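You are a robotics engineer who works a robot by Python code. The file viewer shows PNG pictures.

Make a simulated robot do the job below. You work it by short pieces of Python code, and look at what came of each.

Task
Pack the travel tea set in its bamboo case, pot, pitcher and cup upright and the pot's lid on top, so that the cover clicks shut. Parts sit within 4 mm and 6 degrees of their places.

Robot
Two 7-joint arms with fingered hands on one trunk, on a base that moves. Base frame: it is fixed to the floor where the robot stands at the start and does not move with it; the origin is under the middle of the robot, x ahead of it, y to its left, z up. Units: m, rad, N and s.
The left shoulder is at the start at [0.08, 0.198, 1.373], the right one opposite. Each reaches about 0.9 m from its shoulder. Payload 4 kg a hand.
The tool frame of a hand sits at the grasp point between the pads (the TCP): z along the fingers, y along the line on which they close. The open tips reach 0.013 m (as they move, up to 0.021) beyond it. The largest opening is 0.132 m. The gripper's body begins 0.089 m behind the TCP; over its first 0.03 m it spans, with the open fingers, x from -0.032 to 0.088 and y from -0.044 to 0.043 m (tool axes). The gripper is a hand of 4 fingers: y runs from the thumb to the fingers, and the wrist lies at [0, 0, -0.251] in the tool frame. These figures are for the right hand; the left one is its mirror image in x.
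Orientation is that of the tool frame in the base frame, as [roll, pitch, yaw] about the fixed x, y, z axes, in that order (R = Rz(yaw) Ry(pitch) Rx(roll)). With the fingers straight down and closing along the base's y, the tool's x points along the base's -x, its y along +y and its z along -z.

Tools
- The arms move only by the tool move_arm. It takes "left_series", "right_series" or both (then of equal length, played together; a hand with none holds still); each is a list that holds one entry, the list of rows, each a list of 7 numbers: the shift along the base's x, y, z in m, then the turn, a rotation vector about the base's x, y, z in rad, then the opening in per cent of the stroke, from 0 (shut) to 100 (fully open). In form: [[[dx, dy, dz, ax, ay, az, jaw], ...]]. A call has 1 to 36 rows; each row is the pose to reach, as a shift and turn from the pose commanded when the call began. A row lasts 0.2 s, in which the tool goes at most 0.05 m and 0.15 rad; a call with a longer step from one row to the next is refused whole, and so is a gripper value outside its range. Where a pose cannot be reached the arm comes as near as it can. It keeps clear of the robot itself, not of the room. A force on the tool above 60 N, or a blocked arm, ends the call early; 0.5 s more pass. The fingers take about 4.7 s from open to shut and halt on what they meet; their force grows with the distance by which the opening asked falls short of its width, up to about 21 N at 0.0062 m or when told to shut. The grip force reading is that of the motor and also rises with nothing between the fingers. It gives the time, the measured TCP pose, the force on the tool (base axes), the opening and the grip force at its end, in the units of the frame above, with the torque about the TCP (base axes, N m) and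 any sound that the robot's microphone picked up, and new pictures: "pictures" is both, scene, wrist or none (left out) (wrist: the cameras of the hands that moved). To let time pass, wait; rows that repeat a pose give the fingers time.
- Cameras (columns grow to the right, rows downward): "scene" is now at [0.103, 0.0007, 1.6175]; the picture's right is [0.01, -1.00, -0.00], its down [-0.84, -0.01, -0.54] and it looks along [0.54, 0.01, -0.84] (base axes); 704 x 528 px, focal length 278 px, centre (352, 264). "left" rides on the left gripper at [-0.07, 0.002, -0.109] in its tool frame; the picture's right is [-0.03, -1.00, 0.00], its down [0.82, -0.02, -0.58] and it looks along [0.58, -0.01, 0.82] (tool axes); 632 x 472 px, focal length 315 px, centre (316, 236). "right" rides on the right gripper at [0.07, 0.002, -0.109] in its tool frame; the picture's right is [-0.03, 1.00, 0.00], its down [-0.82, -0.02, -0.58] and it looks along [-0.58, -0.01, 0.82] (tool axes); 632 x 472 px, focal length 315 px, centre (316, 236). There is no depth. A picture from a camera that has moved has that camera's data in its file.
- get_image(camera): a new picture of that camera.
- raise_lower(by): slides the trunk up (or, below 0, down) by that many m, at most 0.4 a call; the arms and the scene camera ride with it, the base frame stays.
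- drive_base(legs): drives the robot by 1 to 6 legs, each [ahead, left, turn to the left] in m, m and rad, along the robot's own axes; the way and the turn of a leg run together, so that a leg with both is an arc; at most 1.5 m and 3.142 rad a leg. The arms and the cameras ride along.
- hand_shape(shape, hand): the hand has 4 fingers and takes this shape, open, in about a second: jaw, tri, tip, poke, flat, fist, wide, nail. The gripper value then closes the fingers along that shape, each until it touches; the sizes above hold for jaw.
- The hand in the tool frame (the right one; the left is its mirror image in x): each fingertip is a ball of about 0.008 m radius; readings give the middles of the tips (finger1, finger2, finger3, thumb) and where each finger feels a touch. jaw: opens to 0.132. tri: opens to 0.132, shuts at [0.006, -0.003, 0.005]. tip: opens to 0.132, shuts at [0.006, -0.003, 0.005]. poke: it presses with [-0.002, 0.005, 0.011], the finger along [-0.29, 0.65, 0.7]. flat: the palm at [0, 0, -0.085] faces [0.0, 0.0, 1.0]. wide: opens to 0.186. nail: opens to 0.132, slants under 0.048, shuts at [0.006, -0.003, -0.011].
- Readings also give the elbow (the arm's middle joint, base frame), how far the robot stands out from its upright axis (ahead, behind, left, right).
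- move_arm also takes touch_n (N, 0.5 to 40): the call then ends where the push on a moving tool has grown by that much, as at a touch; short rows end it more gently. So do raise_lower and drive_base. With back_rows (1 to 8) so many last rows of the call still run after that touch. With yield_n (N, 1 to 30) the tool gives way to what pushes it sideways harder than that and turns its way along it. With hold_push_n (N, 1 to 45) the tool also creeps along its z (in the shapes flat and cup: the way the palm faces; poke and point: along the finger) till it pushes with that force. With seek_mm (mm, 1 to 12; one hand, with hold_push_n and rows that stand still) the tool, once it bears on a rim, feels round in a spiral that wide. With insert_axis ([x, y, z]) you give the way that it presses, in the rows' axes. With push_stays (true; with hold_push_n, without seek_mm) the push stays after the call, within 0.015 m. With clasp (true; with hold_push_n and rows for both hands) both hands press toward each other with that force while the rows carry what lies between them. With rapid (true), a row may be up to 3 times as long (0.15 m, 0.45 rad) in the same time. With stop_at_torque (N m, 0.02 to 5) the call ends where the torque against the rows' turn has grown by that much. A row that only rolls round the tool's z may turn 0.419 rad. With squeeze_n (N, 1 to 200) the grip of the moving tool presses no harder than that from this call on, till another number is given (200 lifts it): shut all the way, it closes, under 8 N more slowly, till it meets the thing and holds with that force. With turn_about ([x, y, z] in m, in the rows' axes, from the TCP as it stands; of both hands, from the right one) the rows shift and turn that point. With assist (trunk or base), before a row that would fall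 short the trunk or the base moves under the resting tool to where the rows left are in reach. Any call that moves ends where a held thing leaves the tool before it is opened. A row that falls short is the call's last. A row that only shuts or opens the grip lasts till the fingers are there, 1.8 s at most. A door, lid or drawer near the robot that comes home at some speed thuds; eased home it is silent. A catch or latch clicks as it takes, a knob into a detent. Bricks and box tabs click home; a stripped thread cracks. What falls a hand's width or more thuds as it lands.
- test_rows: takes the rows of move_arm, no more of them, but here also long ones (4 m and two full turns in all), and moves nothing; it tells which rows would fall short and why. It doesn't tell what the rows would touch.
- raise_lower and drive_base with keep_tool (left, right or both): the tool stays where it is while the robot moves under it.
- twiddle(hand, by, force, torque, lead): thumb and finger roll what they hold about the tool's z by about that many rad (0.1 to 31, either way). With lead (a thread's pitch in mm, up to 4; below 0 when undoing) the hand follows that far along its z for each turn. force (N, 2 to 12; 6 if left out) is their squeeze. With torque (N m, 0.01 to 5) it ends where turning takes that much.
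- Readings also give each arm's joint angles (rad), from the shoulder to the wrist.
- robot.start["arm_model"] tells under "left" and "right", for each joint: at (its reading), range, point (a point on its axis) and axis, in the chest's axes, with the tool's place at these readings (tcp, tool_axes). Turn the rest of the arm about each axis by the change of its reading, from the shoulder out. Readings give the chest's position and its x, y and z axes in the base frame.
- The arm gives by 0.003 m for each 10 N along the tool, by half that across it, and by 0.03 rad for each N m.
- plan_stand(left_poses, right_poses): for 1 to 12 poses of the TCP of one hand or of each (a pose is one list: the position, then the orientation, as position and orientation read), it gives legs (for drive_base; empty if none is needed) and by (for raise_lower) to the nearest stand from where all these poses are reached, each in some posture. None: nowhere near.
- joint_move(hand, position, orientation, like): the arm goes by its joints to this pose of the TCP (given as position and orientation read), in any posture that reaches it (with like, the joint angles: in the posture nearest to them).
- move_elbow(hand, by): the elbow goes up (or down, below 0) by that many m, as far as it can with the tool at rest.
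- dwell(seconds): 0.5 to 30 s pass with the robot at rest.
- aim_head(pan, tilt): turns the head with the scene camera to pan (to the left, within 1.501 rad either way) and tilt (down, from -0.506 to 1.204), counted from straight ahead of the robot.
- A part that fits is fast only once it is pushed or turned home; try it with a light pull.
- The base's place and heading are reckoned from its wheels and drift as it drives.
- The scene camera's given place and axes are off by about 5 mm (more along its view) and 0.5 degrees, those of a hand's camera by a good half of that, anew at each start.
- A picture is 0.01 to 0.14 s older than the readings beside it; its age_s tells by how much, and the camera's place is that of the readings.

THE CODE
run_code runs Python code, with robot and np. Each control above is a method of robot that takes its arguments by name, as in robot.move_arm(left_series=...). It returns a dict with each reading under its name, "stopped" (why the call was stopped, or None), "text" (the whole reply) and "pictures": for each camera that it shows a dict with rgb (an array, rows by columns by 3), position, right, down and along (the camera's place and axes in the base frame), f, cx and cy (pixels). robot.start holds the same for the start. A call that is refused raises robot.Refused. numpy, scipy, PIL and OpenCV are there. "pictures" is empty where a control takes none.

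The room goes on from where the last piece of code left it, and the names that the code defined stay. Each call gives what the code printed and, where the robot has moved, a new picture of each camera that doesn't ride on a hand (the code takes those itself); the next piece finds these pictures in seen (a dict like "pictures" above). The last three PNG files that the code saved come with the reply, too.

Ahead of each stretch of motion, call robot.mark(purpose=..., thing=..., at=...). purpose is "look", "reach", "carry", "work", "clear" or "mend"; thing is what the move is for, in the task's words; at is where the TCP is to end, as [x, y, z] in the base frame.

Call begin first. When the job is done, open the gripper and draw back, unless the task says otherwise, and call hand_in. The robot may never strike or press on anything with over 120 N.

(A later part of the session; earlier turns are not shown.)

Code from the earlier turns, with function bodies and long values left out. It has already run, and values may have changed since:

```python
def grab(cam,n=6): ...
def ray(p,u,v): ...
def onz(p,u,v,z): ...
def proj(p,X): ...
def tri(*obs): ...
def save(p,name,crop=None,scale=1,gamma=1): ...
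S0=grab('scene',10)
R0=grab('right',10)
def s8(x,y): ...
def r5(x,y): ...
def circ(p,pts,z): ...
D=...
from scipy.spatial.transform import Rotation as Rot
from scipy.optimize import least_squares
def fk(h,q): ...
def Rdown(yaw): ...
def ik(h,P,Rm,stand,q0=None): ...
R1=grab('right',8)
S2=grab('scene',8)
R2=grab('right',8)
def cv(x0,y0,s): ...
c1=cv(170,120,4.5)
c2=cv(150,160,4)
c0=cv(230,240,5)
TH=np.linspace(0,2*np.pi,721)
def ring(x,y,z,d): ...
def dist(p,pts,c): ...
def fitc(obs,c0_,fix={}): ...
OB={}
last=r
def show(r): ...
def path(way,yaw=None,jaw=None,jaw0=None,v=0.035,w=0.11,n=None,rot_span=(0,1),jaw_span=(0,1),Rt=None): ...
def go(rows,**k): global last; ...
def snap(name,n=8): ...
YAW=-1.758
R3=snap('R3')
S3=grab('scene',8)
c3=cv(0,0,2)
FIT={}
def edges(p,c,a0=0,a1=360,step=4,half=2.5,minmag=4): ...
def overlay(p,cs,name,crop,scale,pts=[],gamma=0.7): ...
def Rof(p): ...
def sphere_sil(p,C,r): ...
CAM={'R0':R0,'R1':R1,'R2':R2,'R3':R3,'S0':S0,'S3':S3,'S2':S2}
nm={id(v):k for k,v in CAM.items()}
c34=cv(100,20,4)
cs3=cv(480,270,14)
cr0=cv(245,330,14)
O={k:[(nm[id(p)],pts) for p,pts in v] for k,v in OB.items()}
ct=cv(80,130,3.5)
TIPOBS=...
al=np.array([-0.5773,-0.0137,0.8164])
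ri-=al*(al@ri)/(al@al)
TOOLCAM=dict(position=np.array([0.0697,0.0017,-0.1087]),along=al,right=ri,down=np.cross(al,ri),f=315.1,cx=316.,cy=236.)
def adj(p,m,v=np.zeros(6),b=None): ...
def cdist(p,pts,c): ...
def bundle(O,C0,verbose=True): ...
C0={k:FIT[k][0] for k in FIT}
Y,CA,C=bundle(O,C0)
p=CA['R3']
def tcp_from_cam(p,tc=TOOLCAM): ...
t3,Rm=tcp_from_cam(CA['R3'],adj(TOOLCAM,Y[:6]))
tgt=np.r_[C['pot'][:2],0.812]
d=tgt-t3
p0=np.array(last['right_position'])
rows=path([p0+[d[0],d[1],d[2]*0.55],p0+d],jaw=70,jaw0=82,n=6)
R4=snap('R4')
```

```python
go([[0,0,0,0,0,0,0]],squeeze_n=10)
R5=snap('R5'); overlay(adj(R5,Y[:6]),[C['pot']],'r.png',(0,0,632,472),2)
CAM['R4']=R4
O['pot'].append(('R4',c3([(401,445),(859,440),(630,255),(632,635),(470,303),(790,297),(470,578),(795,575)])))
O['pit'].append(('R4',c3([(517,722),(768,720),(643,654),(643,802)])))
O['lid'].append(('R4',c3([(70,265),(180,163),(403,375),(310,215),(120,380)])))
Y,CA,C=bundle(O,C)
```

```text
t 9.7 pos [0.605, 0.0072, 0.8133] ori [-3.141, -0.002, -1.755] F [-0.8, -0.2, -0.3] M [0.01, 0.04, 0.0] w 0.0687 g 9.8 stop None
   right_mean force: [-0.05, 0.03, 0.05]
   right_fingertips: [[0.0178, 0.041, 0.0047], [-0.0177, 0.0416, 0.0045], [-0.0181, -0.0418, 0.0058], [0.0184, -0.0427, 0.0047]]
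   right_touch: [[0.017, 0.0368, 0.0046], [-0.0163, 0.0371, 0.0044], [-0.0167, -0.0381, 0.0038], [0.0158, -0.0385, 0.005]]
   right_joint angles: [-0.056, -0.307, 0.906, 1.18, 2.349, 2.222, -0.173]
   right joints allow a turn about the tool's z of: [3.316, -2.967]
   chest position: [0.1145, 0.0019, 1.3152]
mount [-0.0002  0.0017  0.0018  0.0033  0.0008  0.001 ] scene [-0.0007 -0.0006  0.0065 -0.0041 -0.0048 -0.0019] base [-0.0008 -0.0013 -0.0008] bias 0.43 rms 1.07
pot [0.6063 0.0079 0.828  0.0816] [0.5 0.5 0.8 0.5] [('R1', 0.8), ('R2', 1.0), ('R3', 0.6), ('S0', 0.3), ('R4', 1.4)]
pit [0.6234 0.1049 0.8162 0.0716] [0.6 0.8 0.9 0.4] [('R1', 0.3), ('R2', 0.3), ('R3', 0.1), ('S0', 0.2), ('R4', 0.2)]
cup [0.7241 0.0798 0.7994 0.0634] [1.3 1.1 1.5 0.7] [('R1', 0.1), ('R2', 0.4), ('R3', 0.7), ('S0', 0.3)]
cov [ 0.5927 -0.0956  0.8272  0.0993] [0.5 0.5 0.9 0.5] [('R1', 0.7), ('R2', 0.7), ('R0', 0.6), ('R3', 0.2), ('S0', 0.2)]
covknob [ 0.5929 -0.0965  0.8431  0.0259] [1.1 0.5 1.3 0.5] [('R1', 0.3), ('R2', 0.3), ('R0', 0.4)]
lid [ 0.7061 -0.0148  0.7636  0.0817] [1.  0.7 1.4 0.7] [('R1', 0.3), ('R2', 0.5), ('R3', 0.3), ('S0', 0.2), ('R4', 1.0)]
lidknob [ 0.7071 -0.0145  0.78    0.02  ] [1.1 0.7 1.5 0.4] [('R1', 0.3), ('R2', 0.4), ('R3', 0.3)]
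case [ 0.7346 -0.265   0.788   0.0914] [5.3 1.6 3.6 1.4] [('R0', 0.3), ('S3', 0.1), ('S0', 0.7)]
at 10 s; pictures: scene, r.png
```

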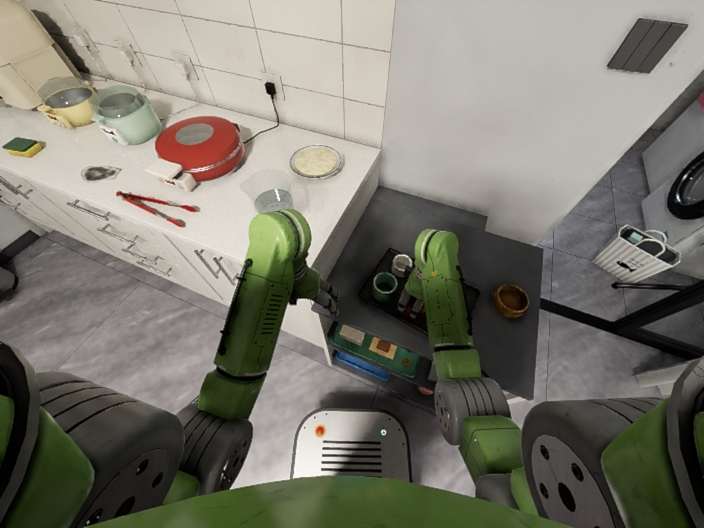

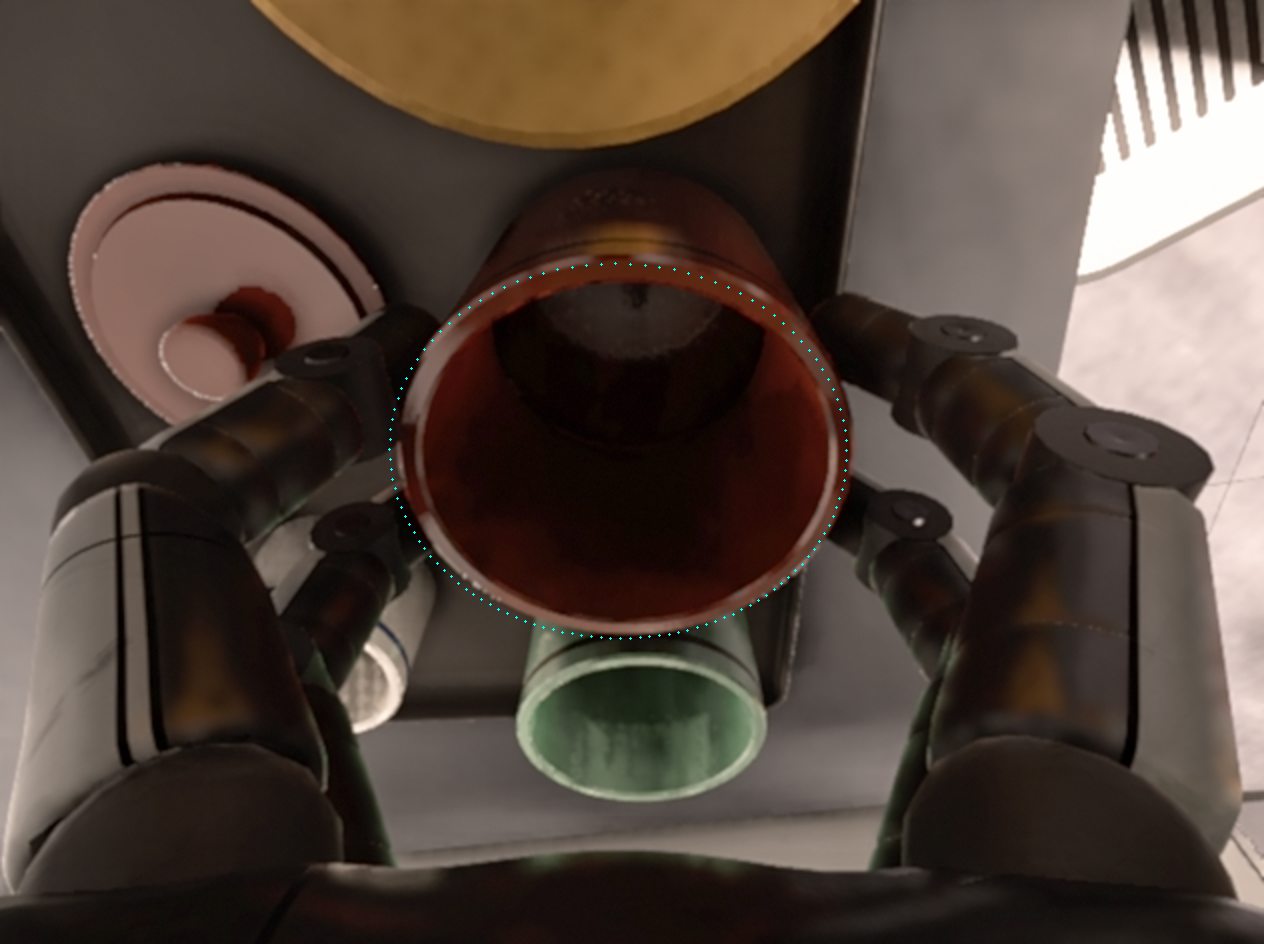

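```python
robot.mark(purpose='carry',thing='pot',at=[0.736,-0.265,0.885])
p0=np.array(last['right_position'])
rows=path([p0+[0.002,0,0.05],[0.635,0.0,0.908],[0.70,-0.09,0.92],[0.733,-0.24,0.91],[0.736,-0.265,0.885]],yaw=YAW,jaw=0,v=0.04)
go(rows+[rows[-1]]*0)
R6=snap('R6'); S6=grab('scene'); overlay(adj(R6,Y[:6]),[C['case']],'r.png',(170,0,470,330),4)
```

```text
t 14.1 pos [0.7362, -0.266, 0.8843] ori [3.136, 0.005, -1.761] F [-0.4, -1.0, -2.7] M [-0.01, -0.01, 0.0] w 0.0687 g 10.5 stop None
   right_fingertips: [[0.0178, 0.041, 0.0047], [-0.0177, 0.0416, 0.0045], [-0.0181, -0.0418, 0.0058], [0.0184, -0.0427, 0.0047]]
   right_touch: [[0.0174, 0.0358, 0.0049], [-0.0161, 0.0369, 0.0048], [-0.0171, -0.0376, 0.005], [0.0154, -0.0384, 0.0056]]
   right_joint angles: [0.613, 0.115, 0.948, 0.747, 2.314, 2.285, -0.873]
   right joints allow a turn about the tool's z of: [4.189, -2.269]
   chest position: [0.1135, -0.0, 1.3163]
at 14 s; pictures: scene, r.png
```

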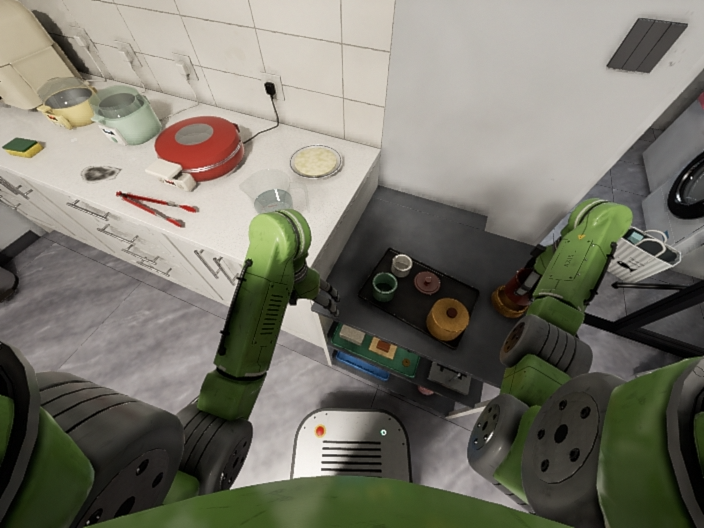

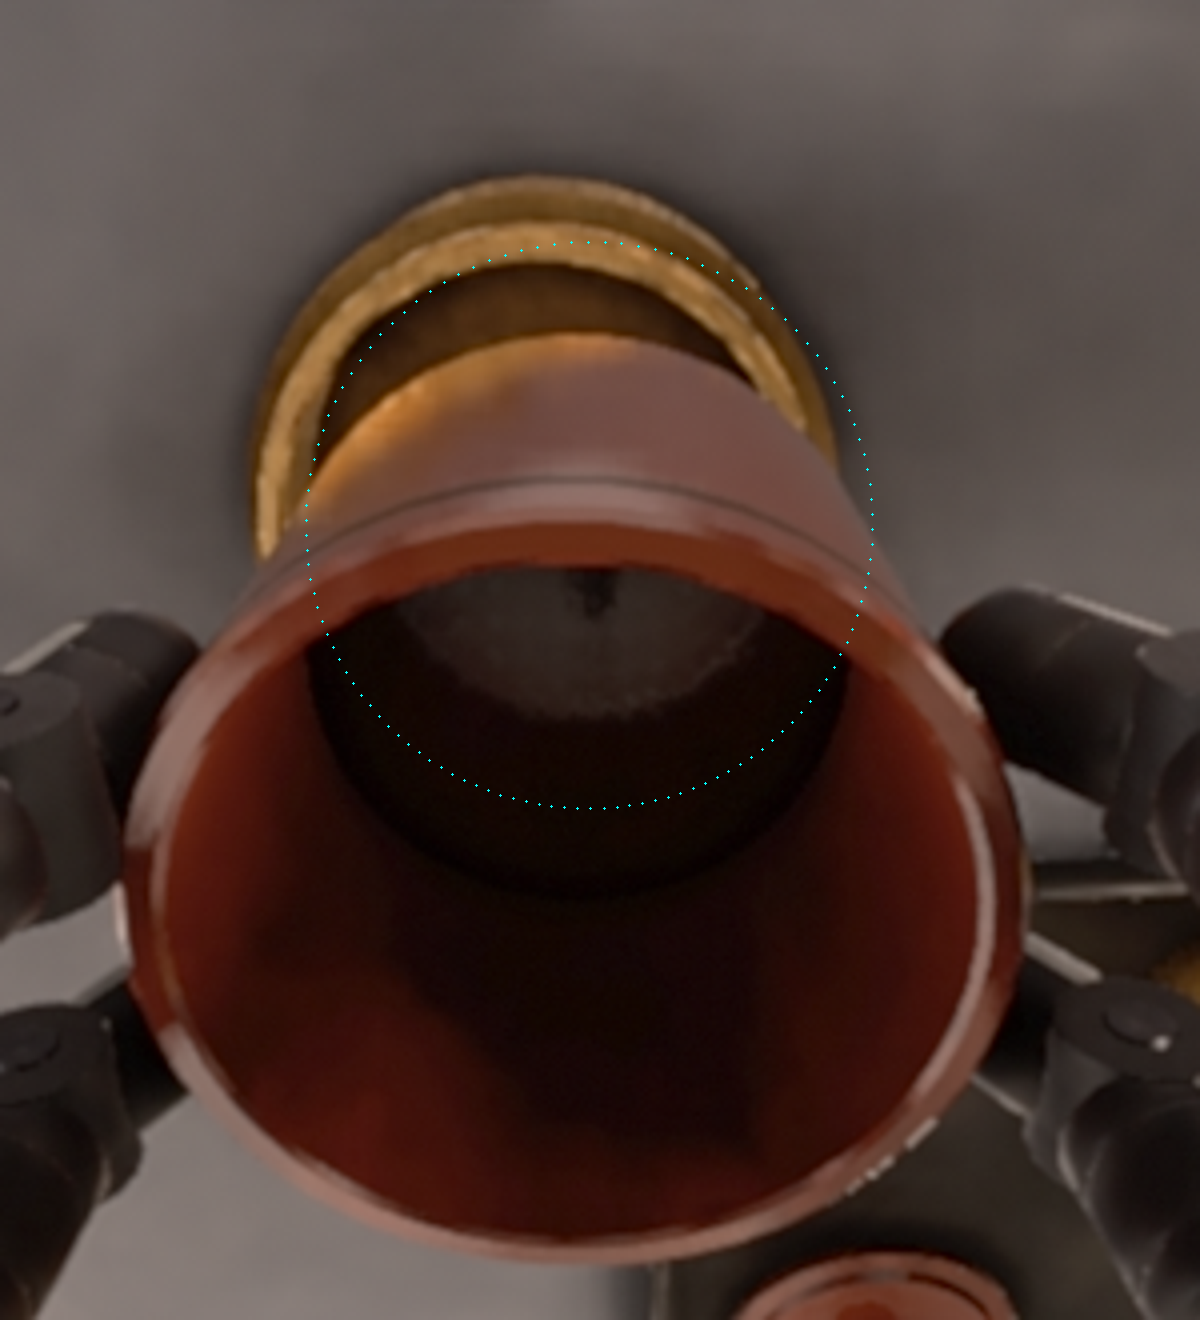

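```python
c6=cv(170,0,4)
CAM['R6']=R6
O['case'].append(('R6',c6([(256,510),(270,425),(330,320),(420,252),(540,222),(650,248),(740,315),(800,400)])))
Y,CA,C=bundle(O,C)
p=CA['R6']
print('inner',fitc([(p,c6([(330,385),(400,305),(470,273),(540,263),(620,278),(700,325),(750,380)]))],C['case'],{2:C['case'][2]}))
print('body',fitc([(p,c6([(252,480),(290,350),(400,222),(540,175),(670,212),(760,290),(830,430)]))],C['case'],{0:C['case'][0],1:C['case'][1]}))
t6,Rm=tcp_from_cam(p,adj(TOOLCAM,Y[:6])); print('tcp',t6,Rot.from_matrix(Rm).as_euler('xyz'))
potb=c6([(315,475),(400,390),(490,345),(585,332),(680,350),(770,400),(835,470)])
pott=c6([(120,890),(1030,880),(580,518),(580,1264),(250,1150),(900,1160)])
print('pot bottom',fitc([(p,potb)],[.736,-.266,.827,.082],{3:.0822}))
print('pot bottom',fitc([(p,potb)],[.736,-.266,.827,.082],{2:.828}))
print('pot top',fitc([(p,pott)],[.736,-.266,.9,.082],{3:.082}))
print('pot floor',fitc([(p,c6([(308,670),(848,665),(580,898),(380,815),(780,815)]))],[.736,-.266,.83,.073],{3:.073}))
overlay(p,[C['case']],'r.png',(220,30,400,160),7)
```

```text
mount [-0.0003  0.0018  0.0017  0.0038  0.0012  0.0019] scene [-0.0014 -0.0001  0.006  -0.003  -0.0045 -0.0071] base [-0.0014 -0.0006 -0.0028] bias 0.42 rms 1.06
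pot [0.6064 0.0079 0.8277 0.0818] [0.5 0.5 0.8 0.4] [('R1', 0.8), ('R2', 1.0), ('R3', 0.6), ('S0', 0.2), ('R4', 1.4)]
pit [0.6236 0.1051 0.8159 0.0718] [0.6 0.8 0.8 0.4] [('R1', 0.3), ('R2', 0.3), ('R3', 0.1), ('S0', 0.2), ('R4', 0.2)]
cup [0.7245 0.0799 0.7989 0.0636] [1.3 1.1 1.4 0.7] [('R1', 0.1), ('R2', 0.4), ('R3', 0.7), ('S0', 0.2)]
cov [ 0.5928 -0.0958  0.8267  0.0995] [0.5 0.4 0.8 0.4] [('R1', 0.7), ('R2', 0.7), ('R0', 0.5), ('R3', 0.2), ('S0', 0.3)]
covknob [ 0.5933 -0.0967  0.8423  0.0261] [1.  0.5 1.2 0.5] [('R1', 0.3), ('R2', 0.3), ('R0', 0.4)]
lid [ 0.7065 -0.0148  0.763   0.0819] [1.  0.7 1.4 0.6] [('R1', 0.3), ('R2', 0.5), ('R3', 0.3), ('S0', 0.3), ('R4', 1.0)]
lidknob [ 0.7075 -0.0145  0.7795  0.02  ] [1.  0.7 1.5 0.4] [('R1', 0.3), ('R2', 0.4), ('R3', 0.3)]
case [ 0.742  -0.2671  0.7826  0.0928] [0.6 0.6 1.1 0.7] [('R0', 0.3), ('S3', 0.1), ('S0', 0.8), ('R6', 0.5)]
inner (array([ 0.7415, -0.2686,  0.7826,  0.0806]), 0.23)
body (array([ 0.742 , -0.2671,  0.7633,  0.1016]), 1.17)
tcp [ 0.73619527 -0.26511731  0.88328525] [ 3.13570752  0.00315726 -1.76286499]
pot bottom (array([ 0.7368, -0.2648,  0.8283,  0.0822]), 0.25)
pot bottom (array([ 0.7368, -0.2647,  0.828 ,  0.0824]), 0.25)
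pot top (array([ 0.7372, -0.2641,  0.8979,  0.082 ]), 0.6)
pot floor (array([ 0.7367, -0.2644,  0.8307,  0.073 ]), 0.23)
at 14 s; pictures: r.png
```

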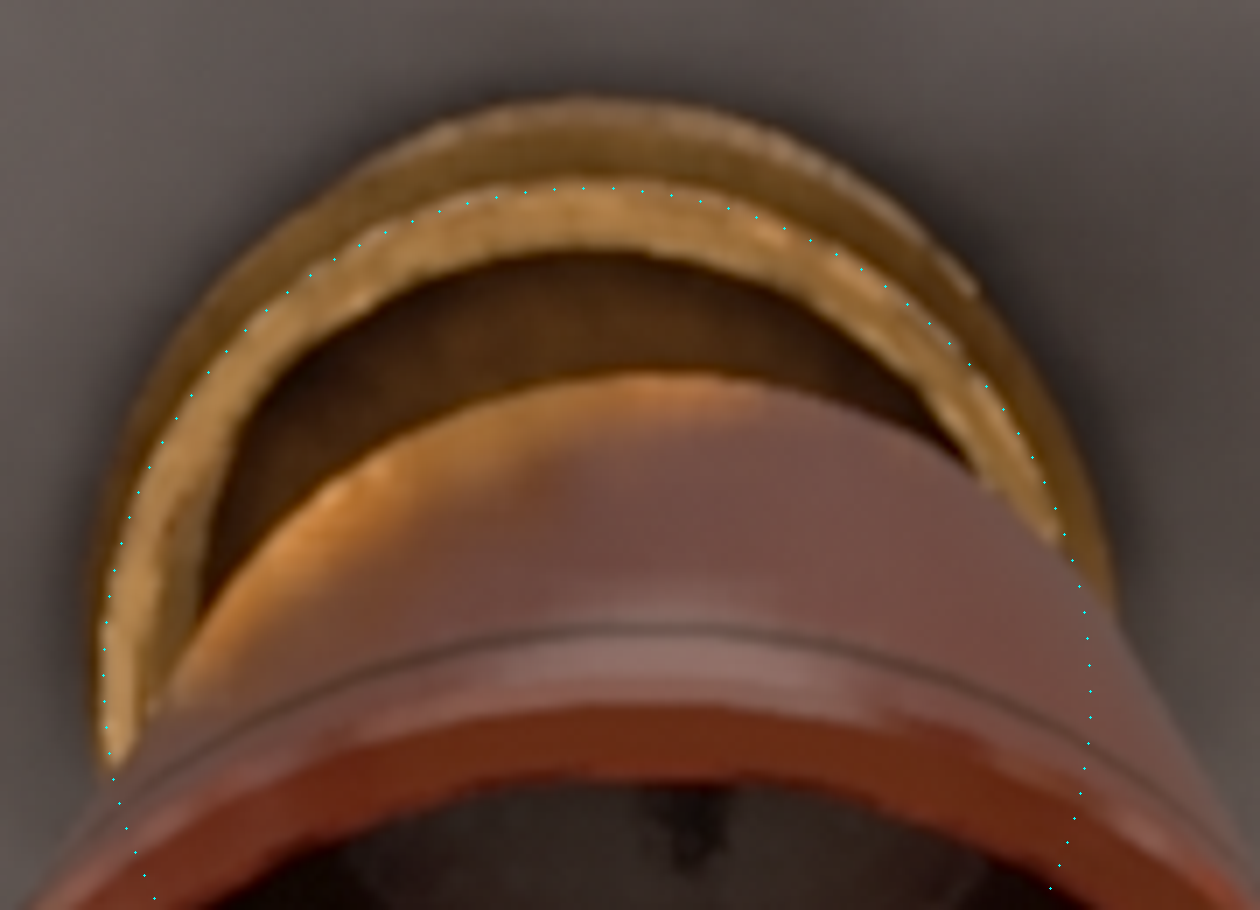

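```python
def rel(*ds): 
    p0=np.array(last['right_position']); return [p0+np.array(d) for d in ds]
robot.mark(purpose='carry',thing='pot',at=[0.7415,-0.268,0.812])
go(path(rel([0.0052,-0.0028,-0.031]),jaw=0,n=4))
R7=snap('R7'); overlay(adj(R7,Y[:6]),[C['case']],'r.png',(220,40,410,170),7)
```

```text
t 15.1 pos [0.7401, -0.2679, 0.8536] ori [3.134, 0.005, -1.763] F [0.2, -0.2, -2.5] M [-0.02, -0.02, 0.0] w 0.0687 g 9.8 stop None
   right_fingertips: [[0.0178, 0.041, 0.0047], [-0.0177, 0.0416, 0.0045], [-0.0181, -0.0418, 0.0058], [0.0184, -0.0427, 0.0047]]
   right_touch: [[0.0168, 0.0369, 0.0057], [-0.0166, 0.0369, 0.005], [-0.0165, -0.0374, 0.005], [0.0163, -0.0376, 0.0043]]
   right_joint angles: [0.616, 0.162, 0.836, 0.744, 2.384, 2.176, -0.806]
   right joints allow a turn about the tool's z of: [4.014, -2.269]
   chest position: [0.1138, -0.0, 1.3163]
at 15 s; pictures: scene, r.png
```

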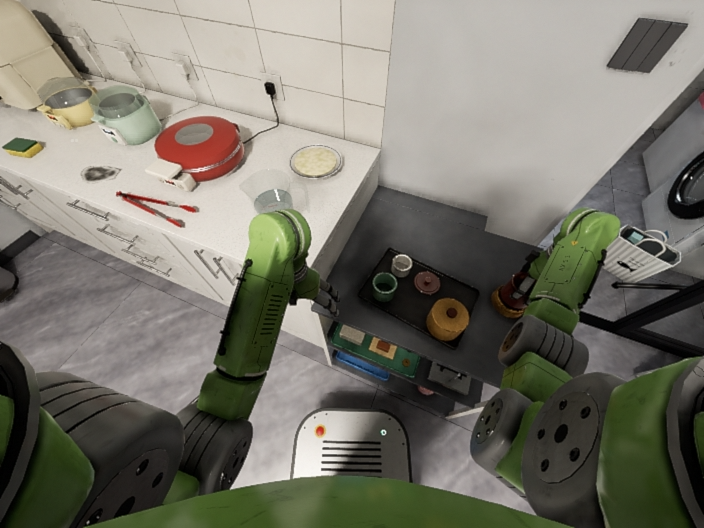

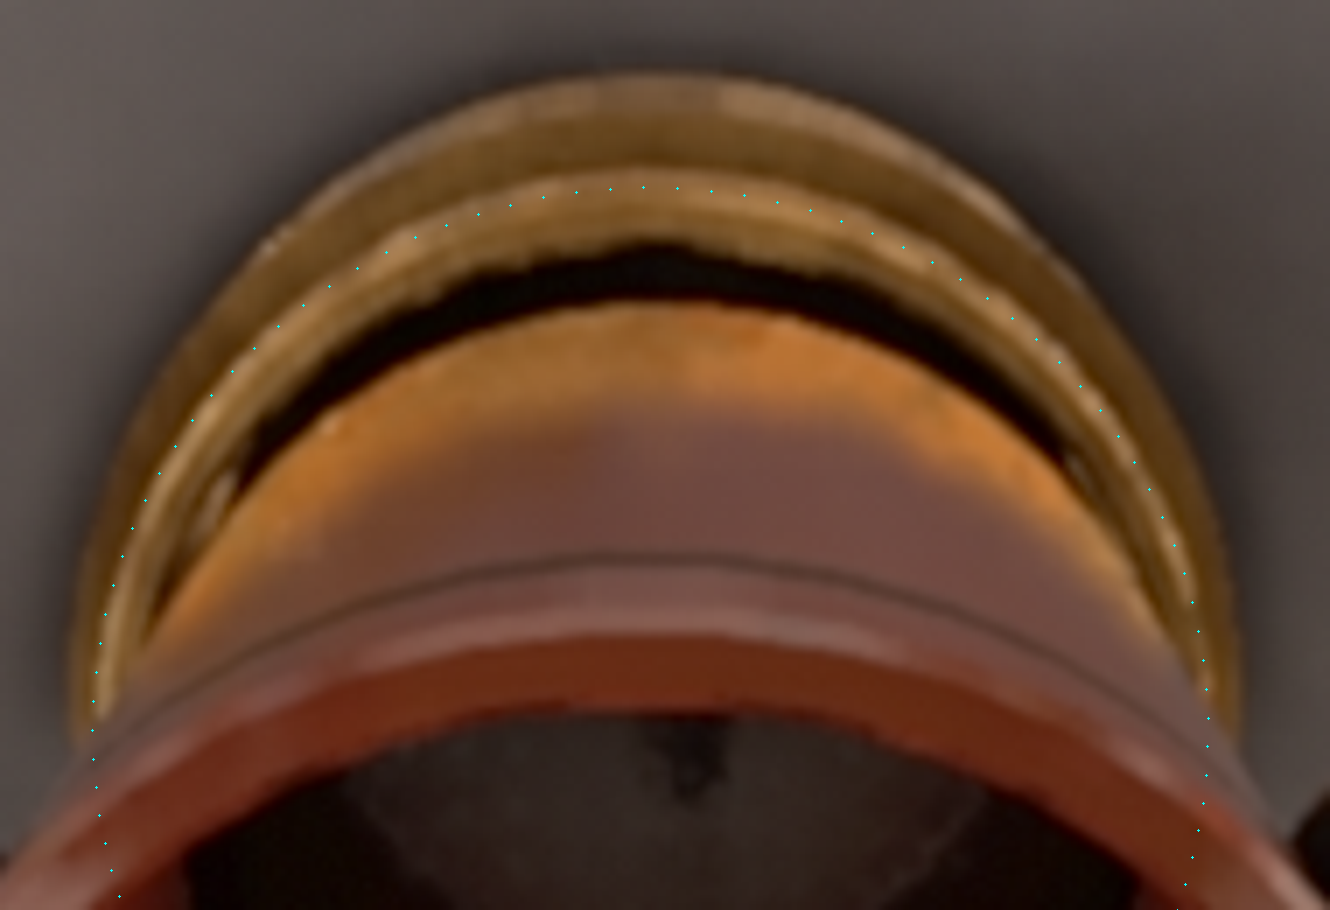

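```python
c7=cv(220,40,7)
CAM['R7']=R7
O['case'].append(('R7',c7([(92,690),(115,560),(180,420),(300,290),(450,205),(655,168),(850,205),(1000,295),(1120,425),(1200,600)])))
Y,CA,C=bundle(O,C,False); p=CA['R7']; print(Y[:6].round(4),C['case'])
print('case',fitc([(p,O['case'][-1][1])],C['case'],{2:C['case'][2]}))
print('inner',fitc([(p,c7([(255,430),(380,315),(500,268),(655,242),(820,275),(950,335),(1060,435)]))],C['case'],{2:C['case'][2]-.002}))
print('body',fitc([(p,c7([(70,690),(105,500),(270,240),(450,115),(660,72),(880,122),(1050,245),(1195,470),(1243,690)]))],C['case'],{3:.1}))
print('pot bottom',fitc([(p,c7([(215,545),(330,415),(480,330),(665,298),(850,332),(1000,415),(1100,520)]))],[.742,-.268,.797,.082],{3:.0822}))
print(tcp_from_cam(p,adj(TOOLCAM,Y[:6]))[0])
```

```text
[-0.0003  0.0018  0.0017  0.0042  0.0012  0.0024] [ 0.74198413 -0.26759874  0.78214773  0.09273084]
case (array([ 0.742 , -0.2676,  0.7821,  0.093 ]), 0.27)
inner (array([ 0.7422, -0.2654,  0.7801,  0.0874]), 0.36)
body (array([ 0.7412, -0.2687,  0.7728,  0.1   ]), 1.06)
pot bottom (array([ 0.7412, -0.2666,  0.7955,  0.0822]), 0.1)
[ 0.7410303  -0.26727622  0.85343798]
at 15 s; pictures: none, as the robot has not moved
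```

```python
def down(dxy,dz,step=0.004,jaw=0):
    n=int(np.ceil(abs(dz)/step))
    return [[dxy[0]*min(1,i/2),dxy[1]*min(1,i/2),dz*i/n,0,0,0,jaw] for i in range(1,n+1)]
go(down([0.0008,-0.0008],-0.048),touch_n=4)
R8=snap('R8'); overlay(adj(R8,Y[:6]),[C['case']],'r.png',(150,40,480,330),4)
```

```text
t 17.9 pos [0.7435, -0.2694, 0.8162] ori [3.135, 0.002, -1.761] F [-0.5, 0.3, -1.1] M [0.03, 0.0, 0.01] w 0.0688 g 10.1 stop stopped in row 12 (right hand): the force on the tool changed by as much as was asked; the commanded pose now lies on the row's line, as far along as the tool got
   right_fingertips: [[0.0178, 0.041, 0.0047], [-0.0177, 0.0416, 0.0045], [-0.0181, -0.0418, 0.0058], [0.0184, -0.0427, 0.0047]]
   right_touch: [[0.0167, 0.0364, 0.0043], [-0.0159, 0.0365, 0.0047], [-0.0174, -0.0383, 0.005], [0.0162, -0.0381, 0.0051]]
   right_joint angles: [0.616, 0.199, 0.721, 0.74, 2.459, 2.042, -0.731]
   right joints allow a turn about the tool's z of: [3.84, -2.269]
   chest position: [0.1139, -0.0001, 1.3163]
   stopped in row 12 (right hand): the force on the tool changed by as much as was asked; the commanded pose now lies on the row's line, as far along as the tool got
at 18 s; pictures: scene, r.png
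```

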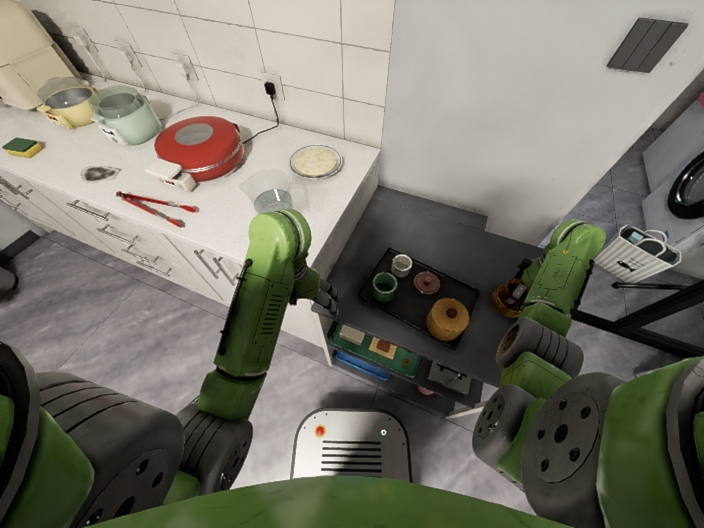

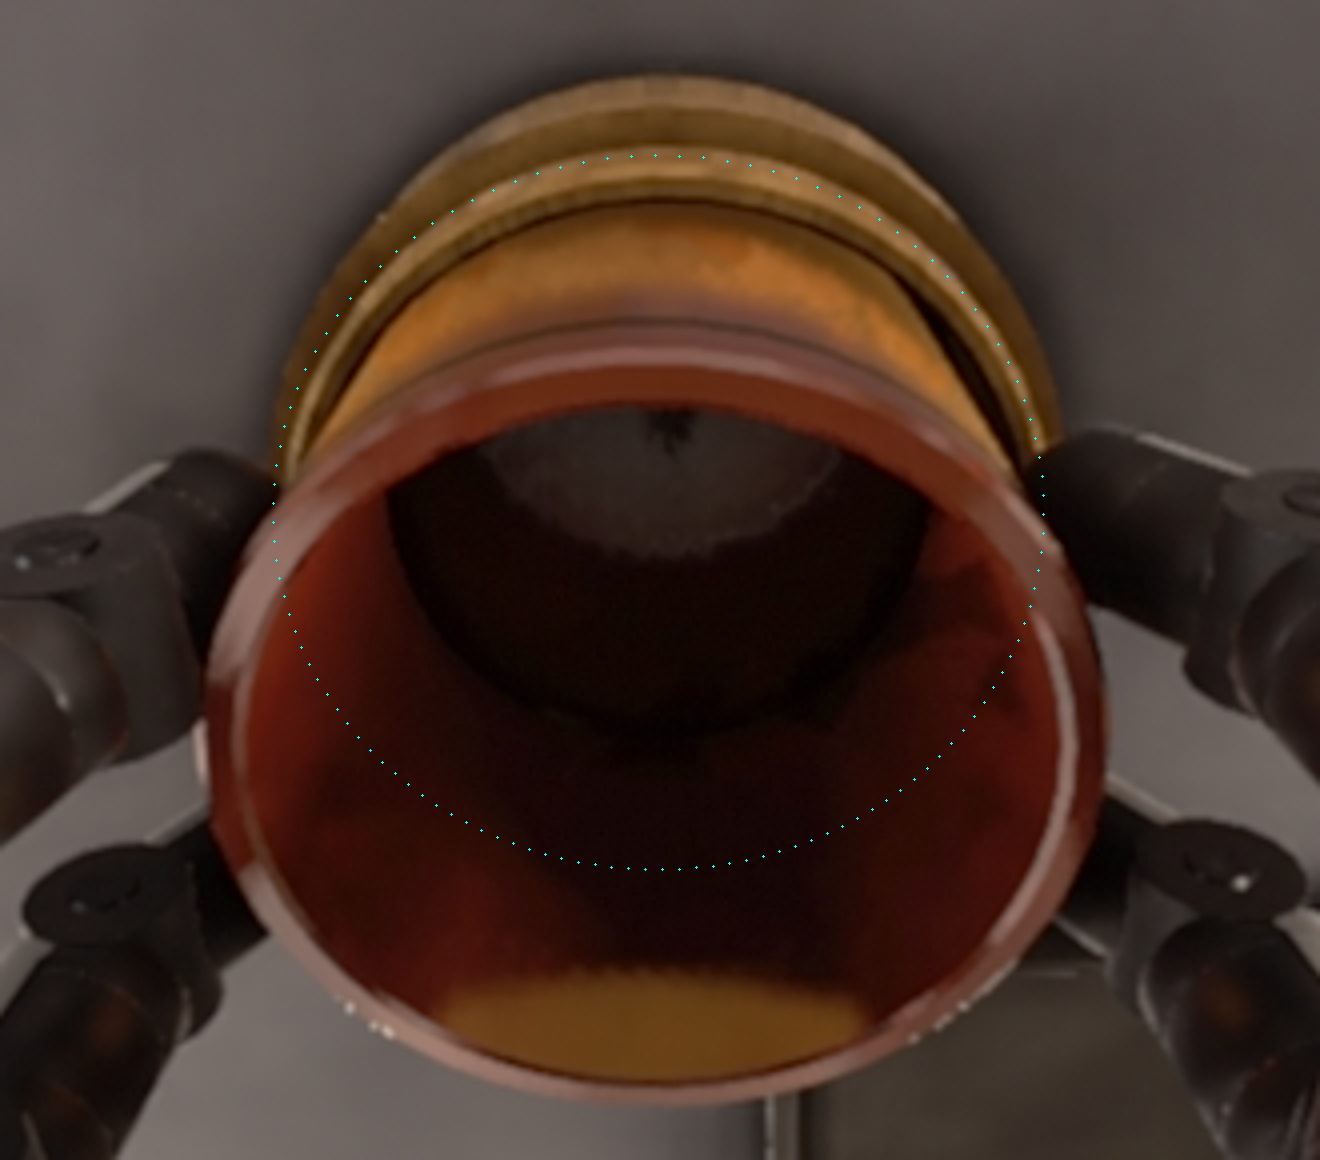

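```python
robot.mark(purpose='clear',thing='pot',at=[0.742,-0.268,0.868])
go([[0,0,0,0,0,0,68]]+[[0,0,z,0,0,0,68] for z in (0.008,0.026,0.044,0.052)])
R9=snap('R9'); overlay(adj(R9,Y[:6]),[C['case'],np.r_[C['case'][:2],0.830,.082]],'r.png',(200,20,430,260),5)
```

```text
t 20.4 pos [0.7428, -0.2687, 0.8677] ori [3.135, 0.002, -1.763] F [-0.1, 0.0, -0.8] M [-0.01, 0.01, 0.03] w 0.0871 g 0.0 stop None
   right_fingertips: [[0.0174, 0.0525, 0.0043], [-0.0177, 0.0532, 0.0053], [-0.018, -0.0526, 0.0042], [0.0188, -0.0531, 0.0048]]
   right_joint angles: [0.616, 0.162, 0.864, 0.747, 2.356, 2.22, -0.836]
   right joints allow a turn about the tool's z of: [4.014, -2.269]
   chest position: [0.1133, 0.0001, 1.3163]
at 20 s; pictures: scene, r.png
```

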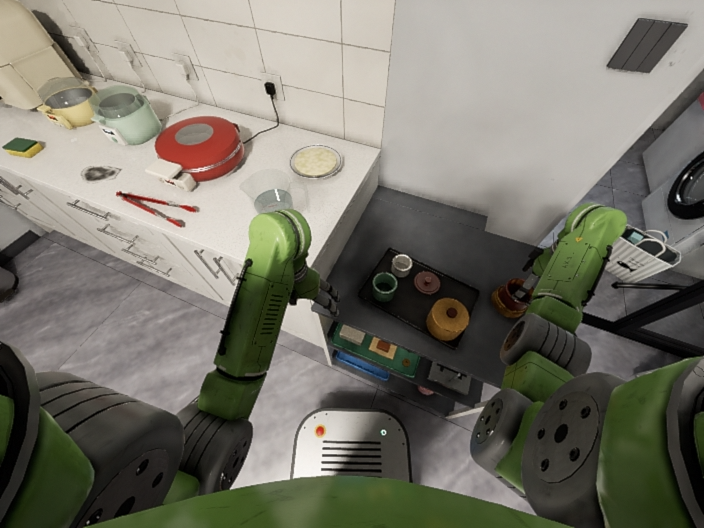

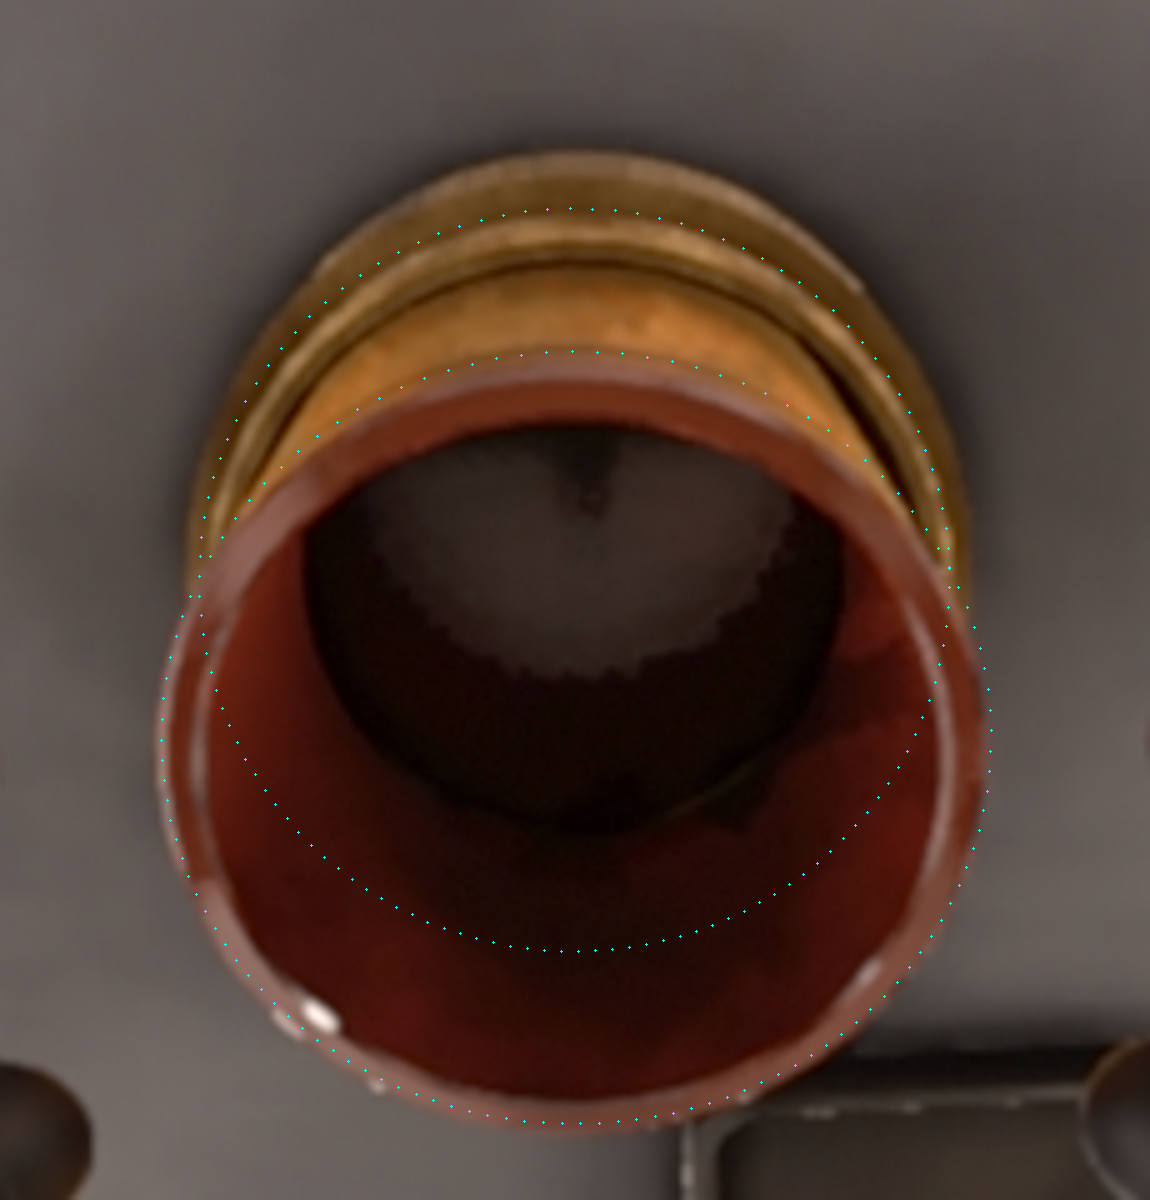

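```python
c9=cv(200,20,5)
CAM['R9']=R9
O['pot2']=[('R9',c9([(157,755),(987,745),(572,358),(575,1135),(270,505),(870,485),(275,1015),(880,1005)]))]
O['case'].append(('R9',c9([(212,520),(300,342),(430,243),(580,215),(730,245),(860,345),(945,520)])))
C['pot2']=np.r_[C['case'][:2],0.830,.082]
Y,CA,C=bundle(O,C,False); print({k:C[k].round(4) for k in ('case','pot2','pit','cup')})
robot.mark(purpose='reach',thing='pitcher',at=[0.6236,0.105,0.817])
rows=path([[0.725,-0.18,0.885],[0.665,0.0,0.888],[0.628,0.093,0.866],[0.6236,0.105,0.842]],yaw=YAW,jaw=60,jaw0=68,v=0.045)
go(rows)
R10=snap('R10'); overlay(adj(R10,Y[:6]),[C['pit'],C['cup']],'r.png',(0,0,632,472),2)
```

```text
{'case': array([ 0.7419, -0.2675,  0.782 ,  0.0924]), 'pot2': array([ 0.7444, -0.2593,  0.8135,  0.0912]), 'pit': array([0.6236, 0.1051, 0.8158, 0.0717]), 'cup': array([0.7245, 0.0799, 0.7987, 0.0635])}
t 24.2 pos [0.6217, 0.1048, 0.8417] ori [-3.142, 0.004, -1.756] F [0.2, -0.6, -0.3] M [-0.03, -0.01, -0.02] w 0.0788 g 0.0 stop None
   right_fingertips: [[0.0181, 0.0471, 0.006], [-0.0175, 0.0471, 0.0051], [-0.0178, -0.0473, 0.0047], [0.0193, -0.0469, 0.0052]]
   right_joint angles: [-0.241, -0.017, 0.78, 1.065, 2.299, 2.302, -0.038]
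   right joints allow a turn about the tool's z of: [3.142, -3.142]
   chest position: [0.1133, 0.0027, 1.3164]
at 24 s; pictures: scene, r.png
```

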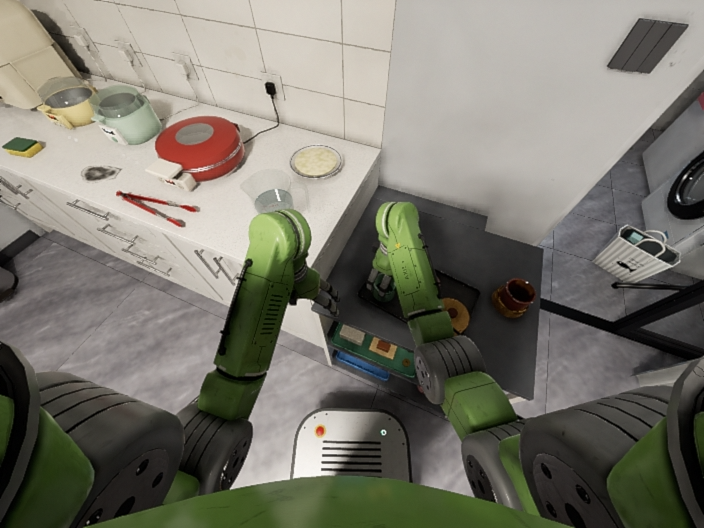

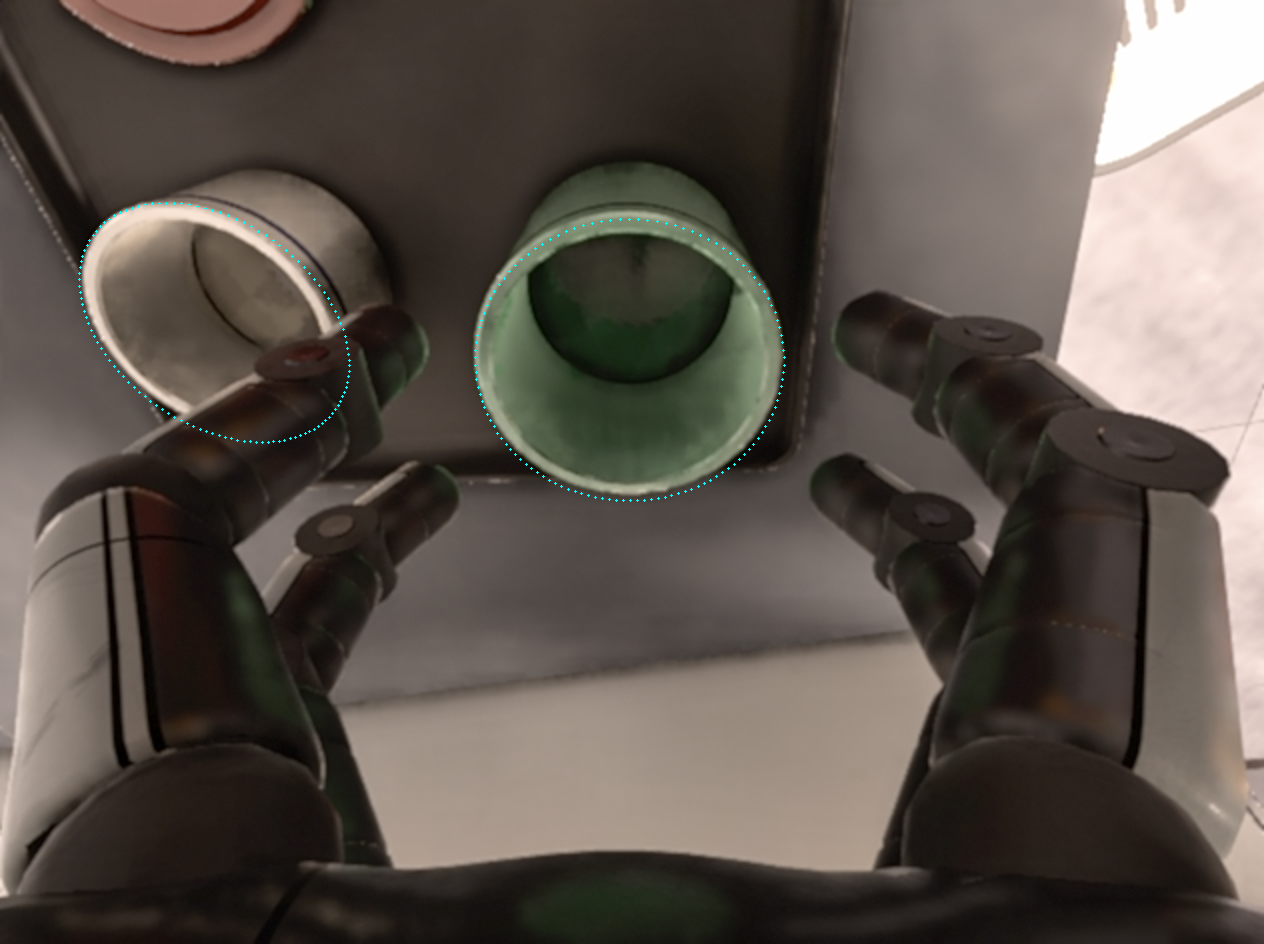

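```python
pot2obs=O.pop('pot2')[0][1]; C.pop('pot2')
CAM['R10']=R10
O['pit'].append(('R10',c3([(475,355),(784,350),(630,214),(630,496),(520,457),(740,455)])))
O['cup'].append(('R10',c3([(80,280),(160,201),(125,378),(260,230),(325,295)])))
Y,CA,C=bundle(O,C)
print('pot2',fitc([(CA['R9'],pot2obs)],[.742,-.267,.83,.082],{3:.0822}))
p=CA['R10']; t,Rm=tcp_from_cam(p,adj(TOOLCAM,Y[:6])); print(t,Rot.from_matrix(Rm).as_euler('xyz'))
print('pit here',fitc([(p,O['pit'][-1][1])],C['pit'],{2:C['pit'][2]}))
print('pit bottom',fitc([(p,c3([(635,162),(560,185),(710,187)]))],np.r_[C['pit'][:2],.756,.072],{0:C['pit'][0],1:C['pit'][1],3:C['pit'][3]}))
print('pit floor',fitc([(p,c3([(528,280),(735,280),(633,384),(560,352),(705,352)]))],np.r_[C['pit'][:2],.76,.064],{3:.0645}))
print('cup bottom',fitc([(p,c3([(265,170),(340,203),(388,275)]))],np.r_[C['cup'][:2],.756,.063],{0:C['cup'][0],1:C['cup'][1],3:C['cup'][3]}))
overlay(p,[C['pit'],C['cup']],'r.png',(20,60,420,270),3.5)
```

```text
mount [-0.0001  0.0019  0.0018  0.0048  0.0001  0.0024] scene [-0.0008  0.0002  0.0061 -0.0029 -0.0047 -0.0067] base [-0.0012 -0.0002 -0.0031] bias 0.47 rms 1.02
pot [0.6063 0.0076 0.8276 0.0816] [0.4 0.5 0.7 0.4] [('R1', 0.8), ('R2', 1.0), ('R3', 0.6), ('S0', 0.2), ('R4', 1.4)]
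pit [0.6235 0.1044 0.8159 0.0714] [0.4 0.6 0.7 0.4] [('R1', 0.2), ('R2', 0.2), ('R3', 0.2), ('S0', 0.3), ('R4', 0.2), ('R10', 0.4)]
cup [0.7253 0.08   0.798  0.0634] [0.9 0.8 1.1 0.6] [('R1', 0.1), ('R2', 0.4), ('R3', 0.6), ('S0', 0.3), ('R10', 0.4)]
cov [ 0.5927 -0.096   0.8266  0.0993] [0.5 0.4 0.8 0.4] [('R1', 0.7), ('R2', 0.7), ('R0', 0.6), ('R3', 0.2), ('S0', 0.3)]
covknob [ 0.5933 -0.0969  0.8421  0.026 ] [1.  0.4 1.2 0.4] [('R1', 0.3), ('R2', 0.3), ('R0', 0.4)]
lid [ 0.7065 -0.0152  0.7627  0.0819] [0.9 0.6 1.3 0.6] [('R1', 0.3), ('R2', 0.6), ('R3', 0.3), ('S0', 0.2), ('R4', 1.0)]
lidknob [ 0.7075 -0.0149  0.7791  0.02  ] [0.9 0.6 1.4 0.4] [('R1', 0.3), ('R2', 0.4), ('R3', 0.3)]
case [ 0.7419 -0.2676  0.7822  0.0922] [0.4 0.5 1.  0.6] [('R0', 0.3), ('S3', 0.1), ('S0', 0.8), ('R6', 0.5), ('R7', 0.3), ('R9', 0.4)]
pot2 (array([ 0.7426, -0.2669,  0.83  ,  0.0822]), 1.01)
[0.62298998 0.10556758 0.84129982] [-3.13854127e+00  1.94366615e-03 -1.75531075e+00]
pit here (array([0.6235, 0.1044, 0.8159, 0.0717]), 0.34)
pit bottom (array([0.6235, 0.1044, 0.7508, 0.0714]), 1.41)
pit floor (array([0.6231, 0.1052, 0.755 , 0.0645]), 0.46)
cup bottom (array([0.7253, 0.08  , 0.7586, 0.0634]), 0.55)
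at 24 s; pictures: r.png
```

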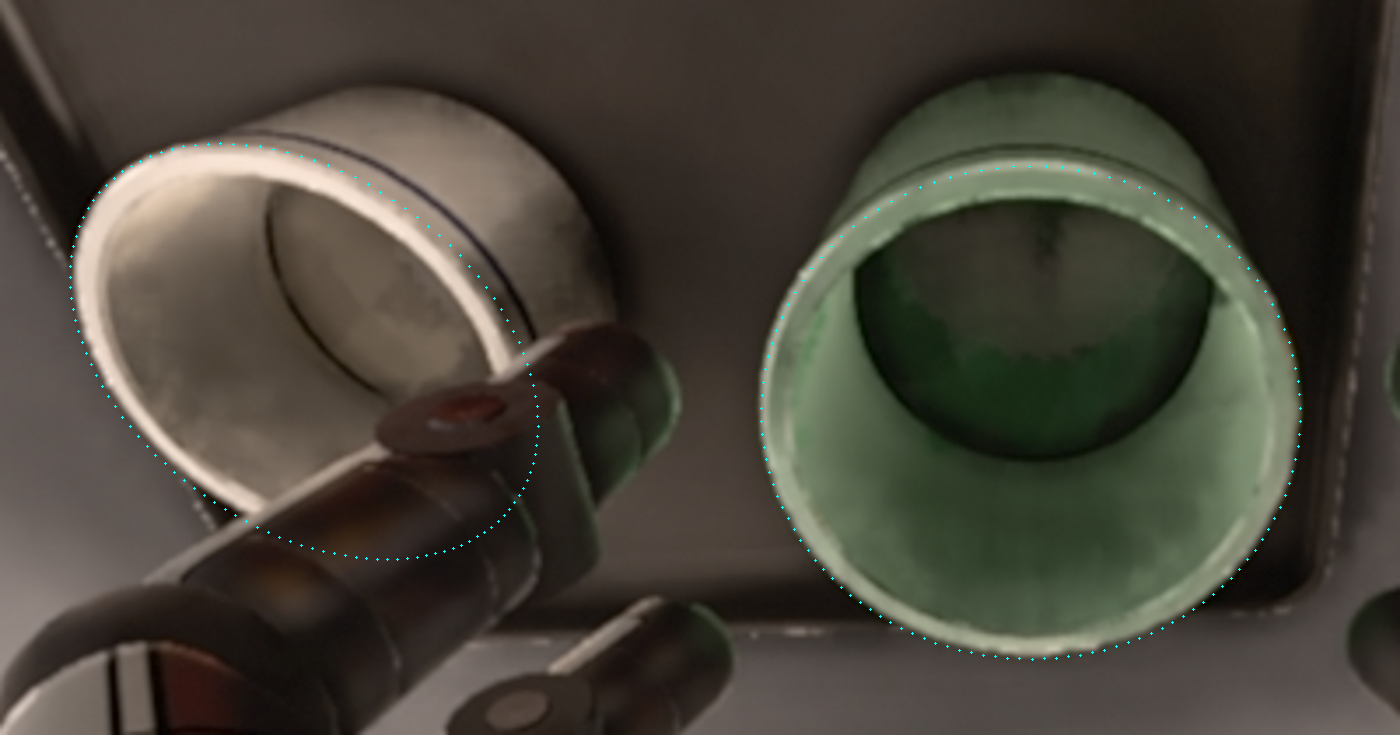

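```python
d=np.array([0.6234,0.1046,0.8157])-t
rows=path(rel(d),jaw=55,jaw0=60,n=4)
go(rows+[rows[-1][:6]+[0]],squeeze_n=9)
R11=snap('R11'); overlay(adj(R11,Y[:6]),[C['pit']],'r.png',(130,60,500,330),3.5)
```

```text
t 26.5 pos [0.6236, 0.1039, 0.8157] ori [-3.142, 0.004, -1.756] F [0.1, 0.4, -0.4] M [0.0, -0.08, 0.02] w 0.0564 g 8.5 stop None
   right_fingertips: [[0.0183, 0.0376, 0.0047], [-0.0167, 0.0358, 0.0045], [-0.0181, -0.0359, 0.0054], [0.0186, -0.0361, 0.005]]
   right_touch: [[0.0171, 0.0323, 0.0048], [-0.0158, 0.0314, 0.0048], [-0.0162, -0.0313, 0.0051], [0.016, -0.0315, 0.0046]]
   right_joint angles: [-0.237, 0.003, 0.703, 1.063, 2.361, 2.204, 0.021]
   right joints allow a turn about the tool's z of: [2.967, -3.142]
   chest position: [0.1133, 0.0028, 1.3164]
at 27 s; pictures: scene, r.png
```

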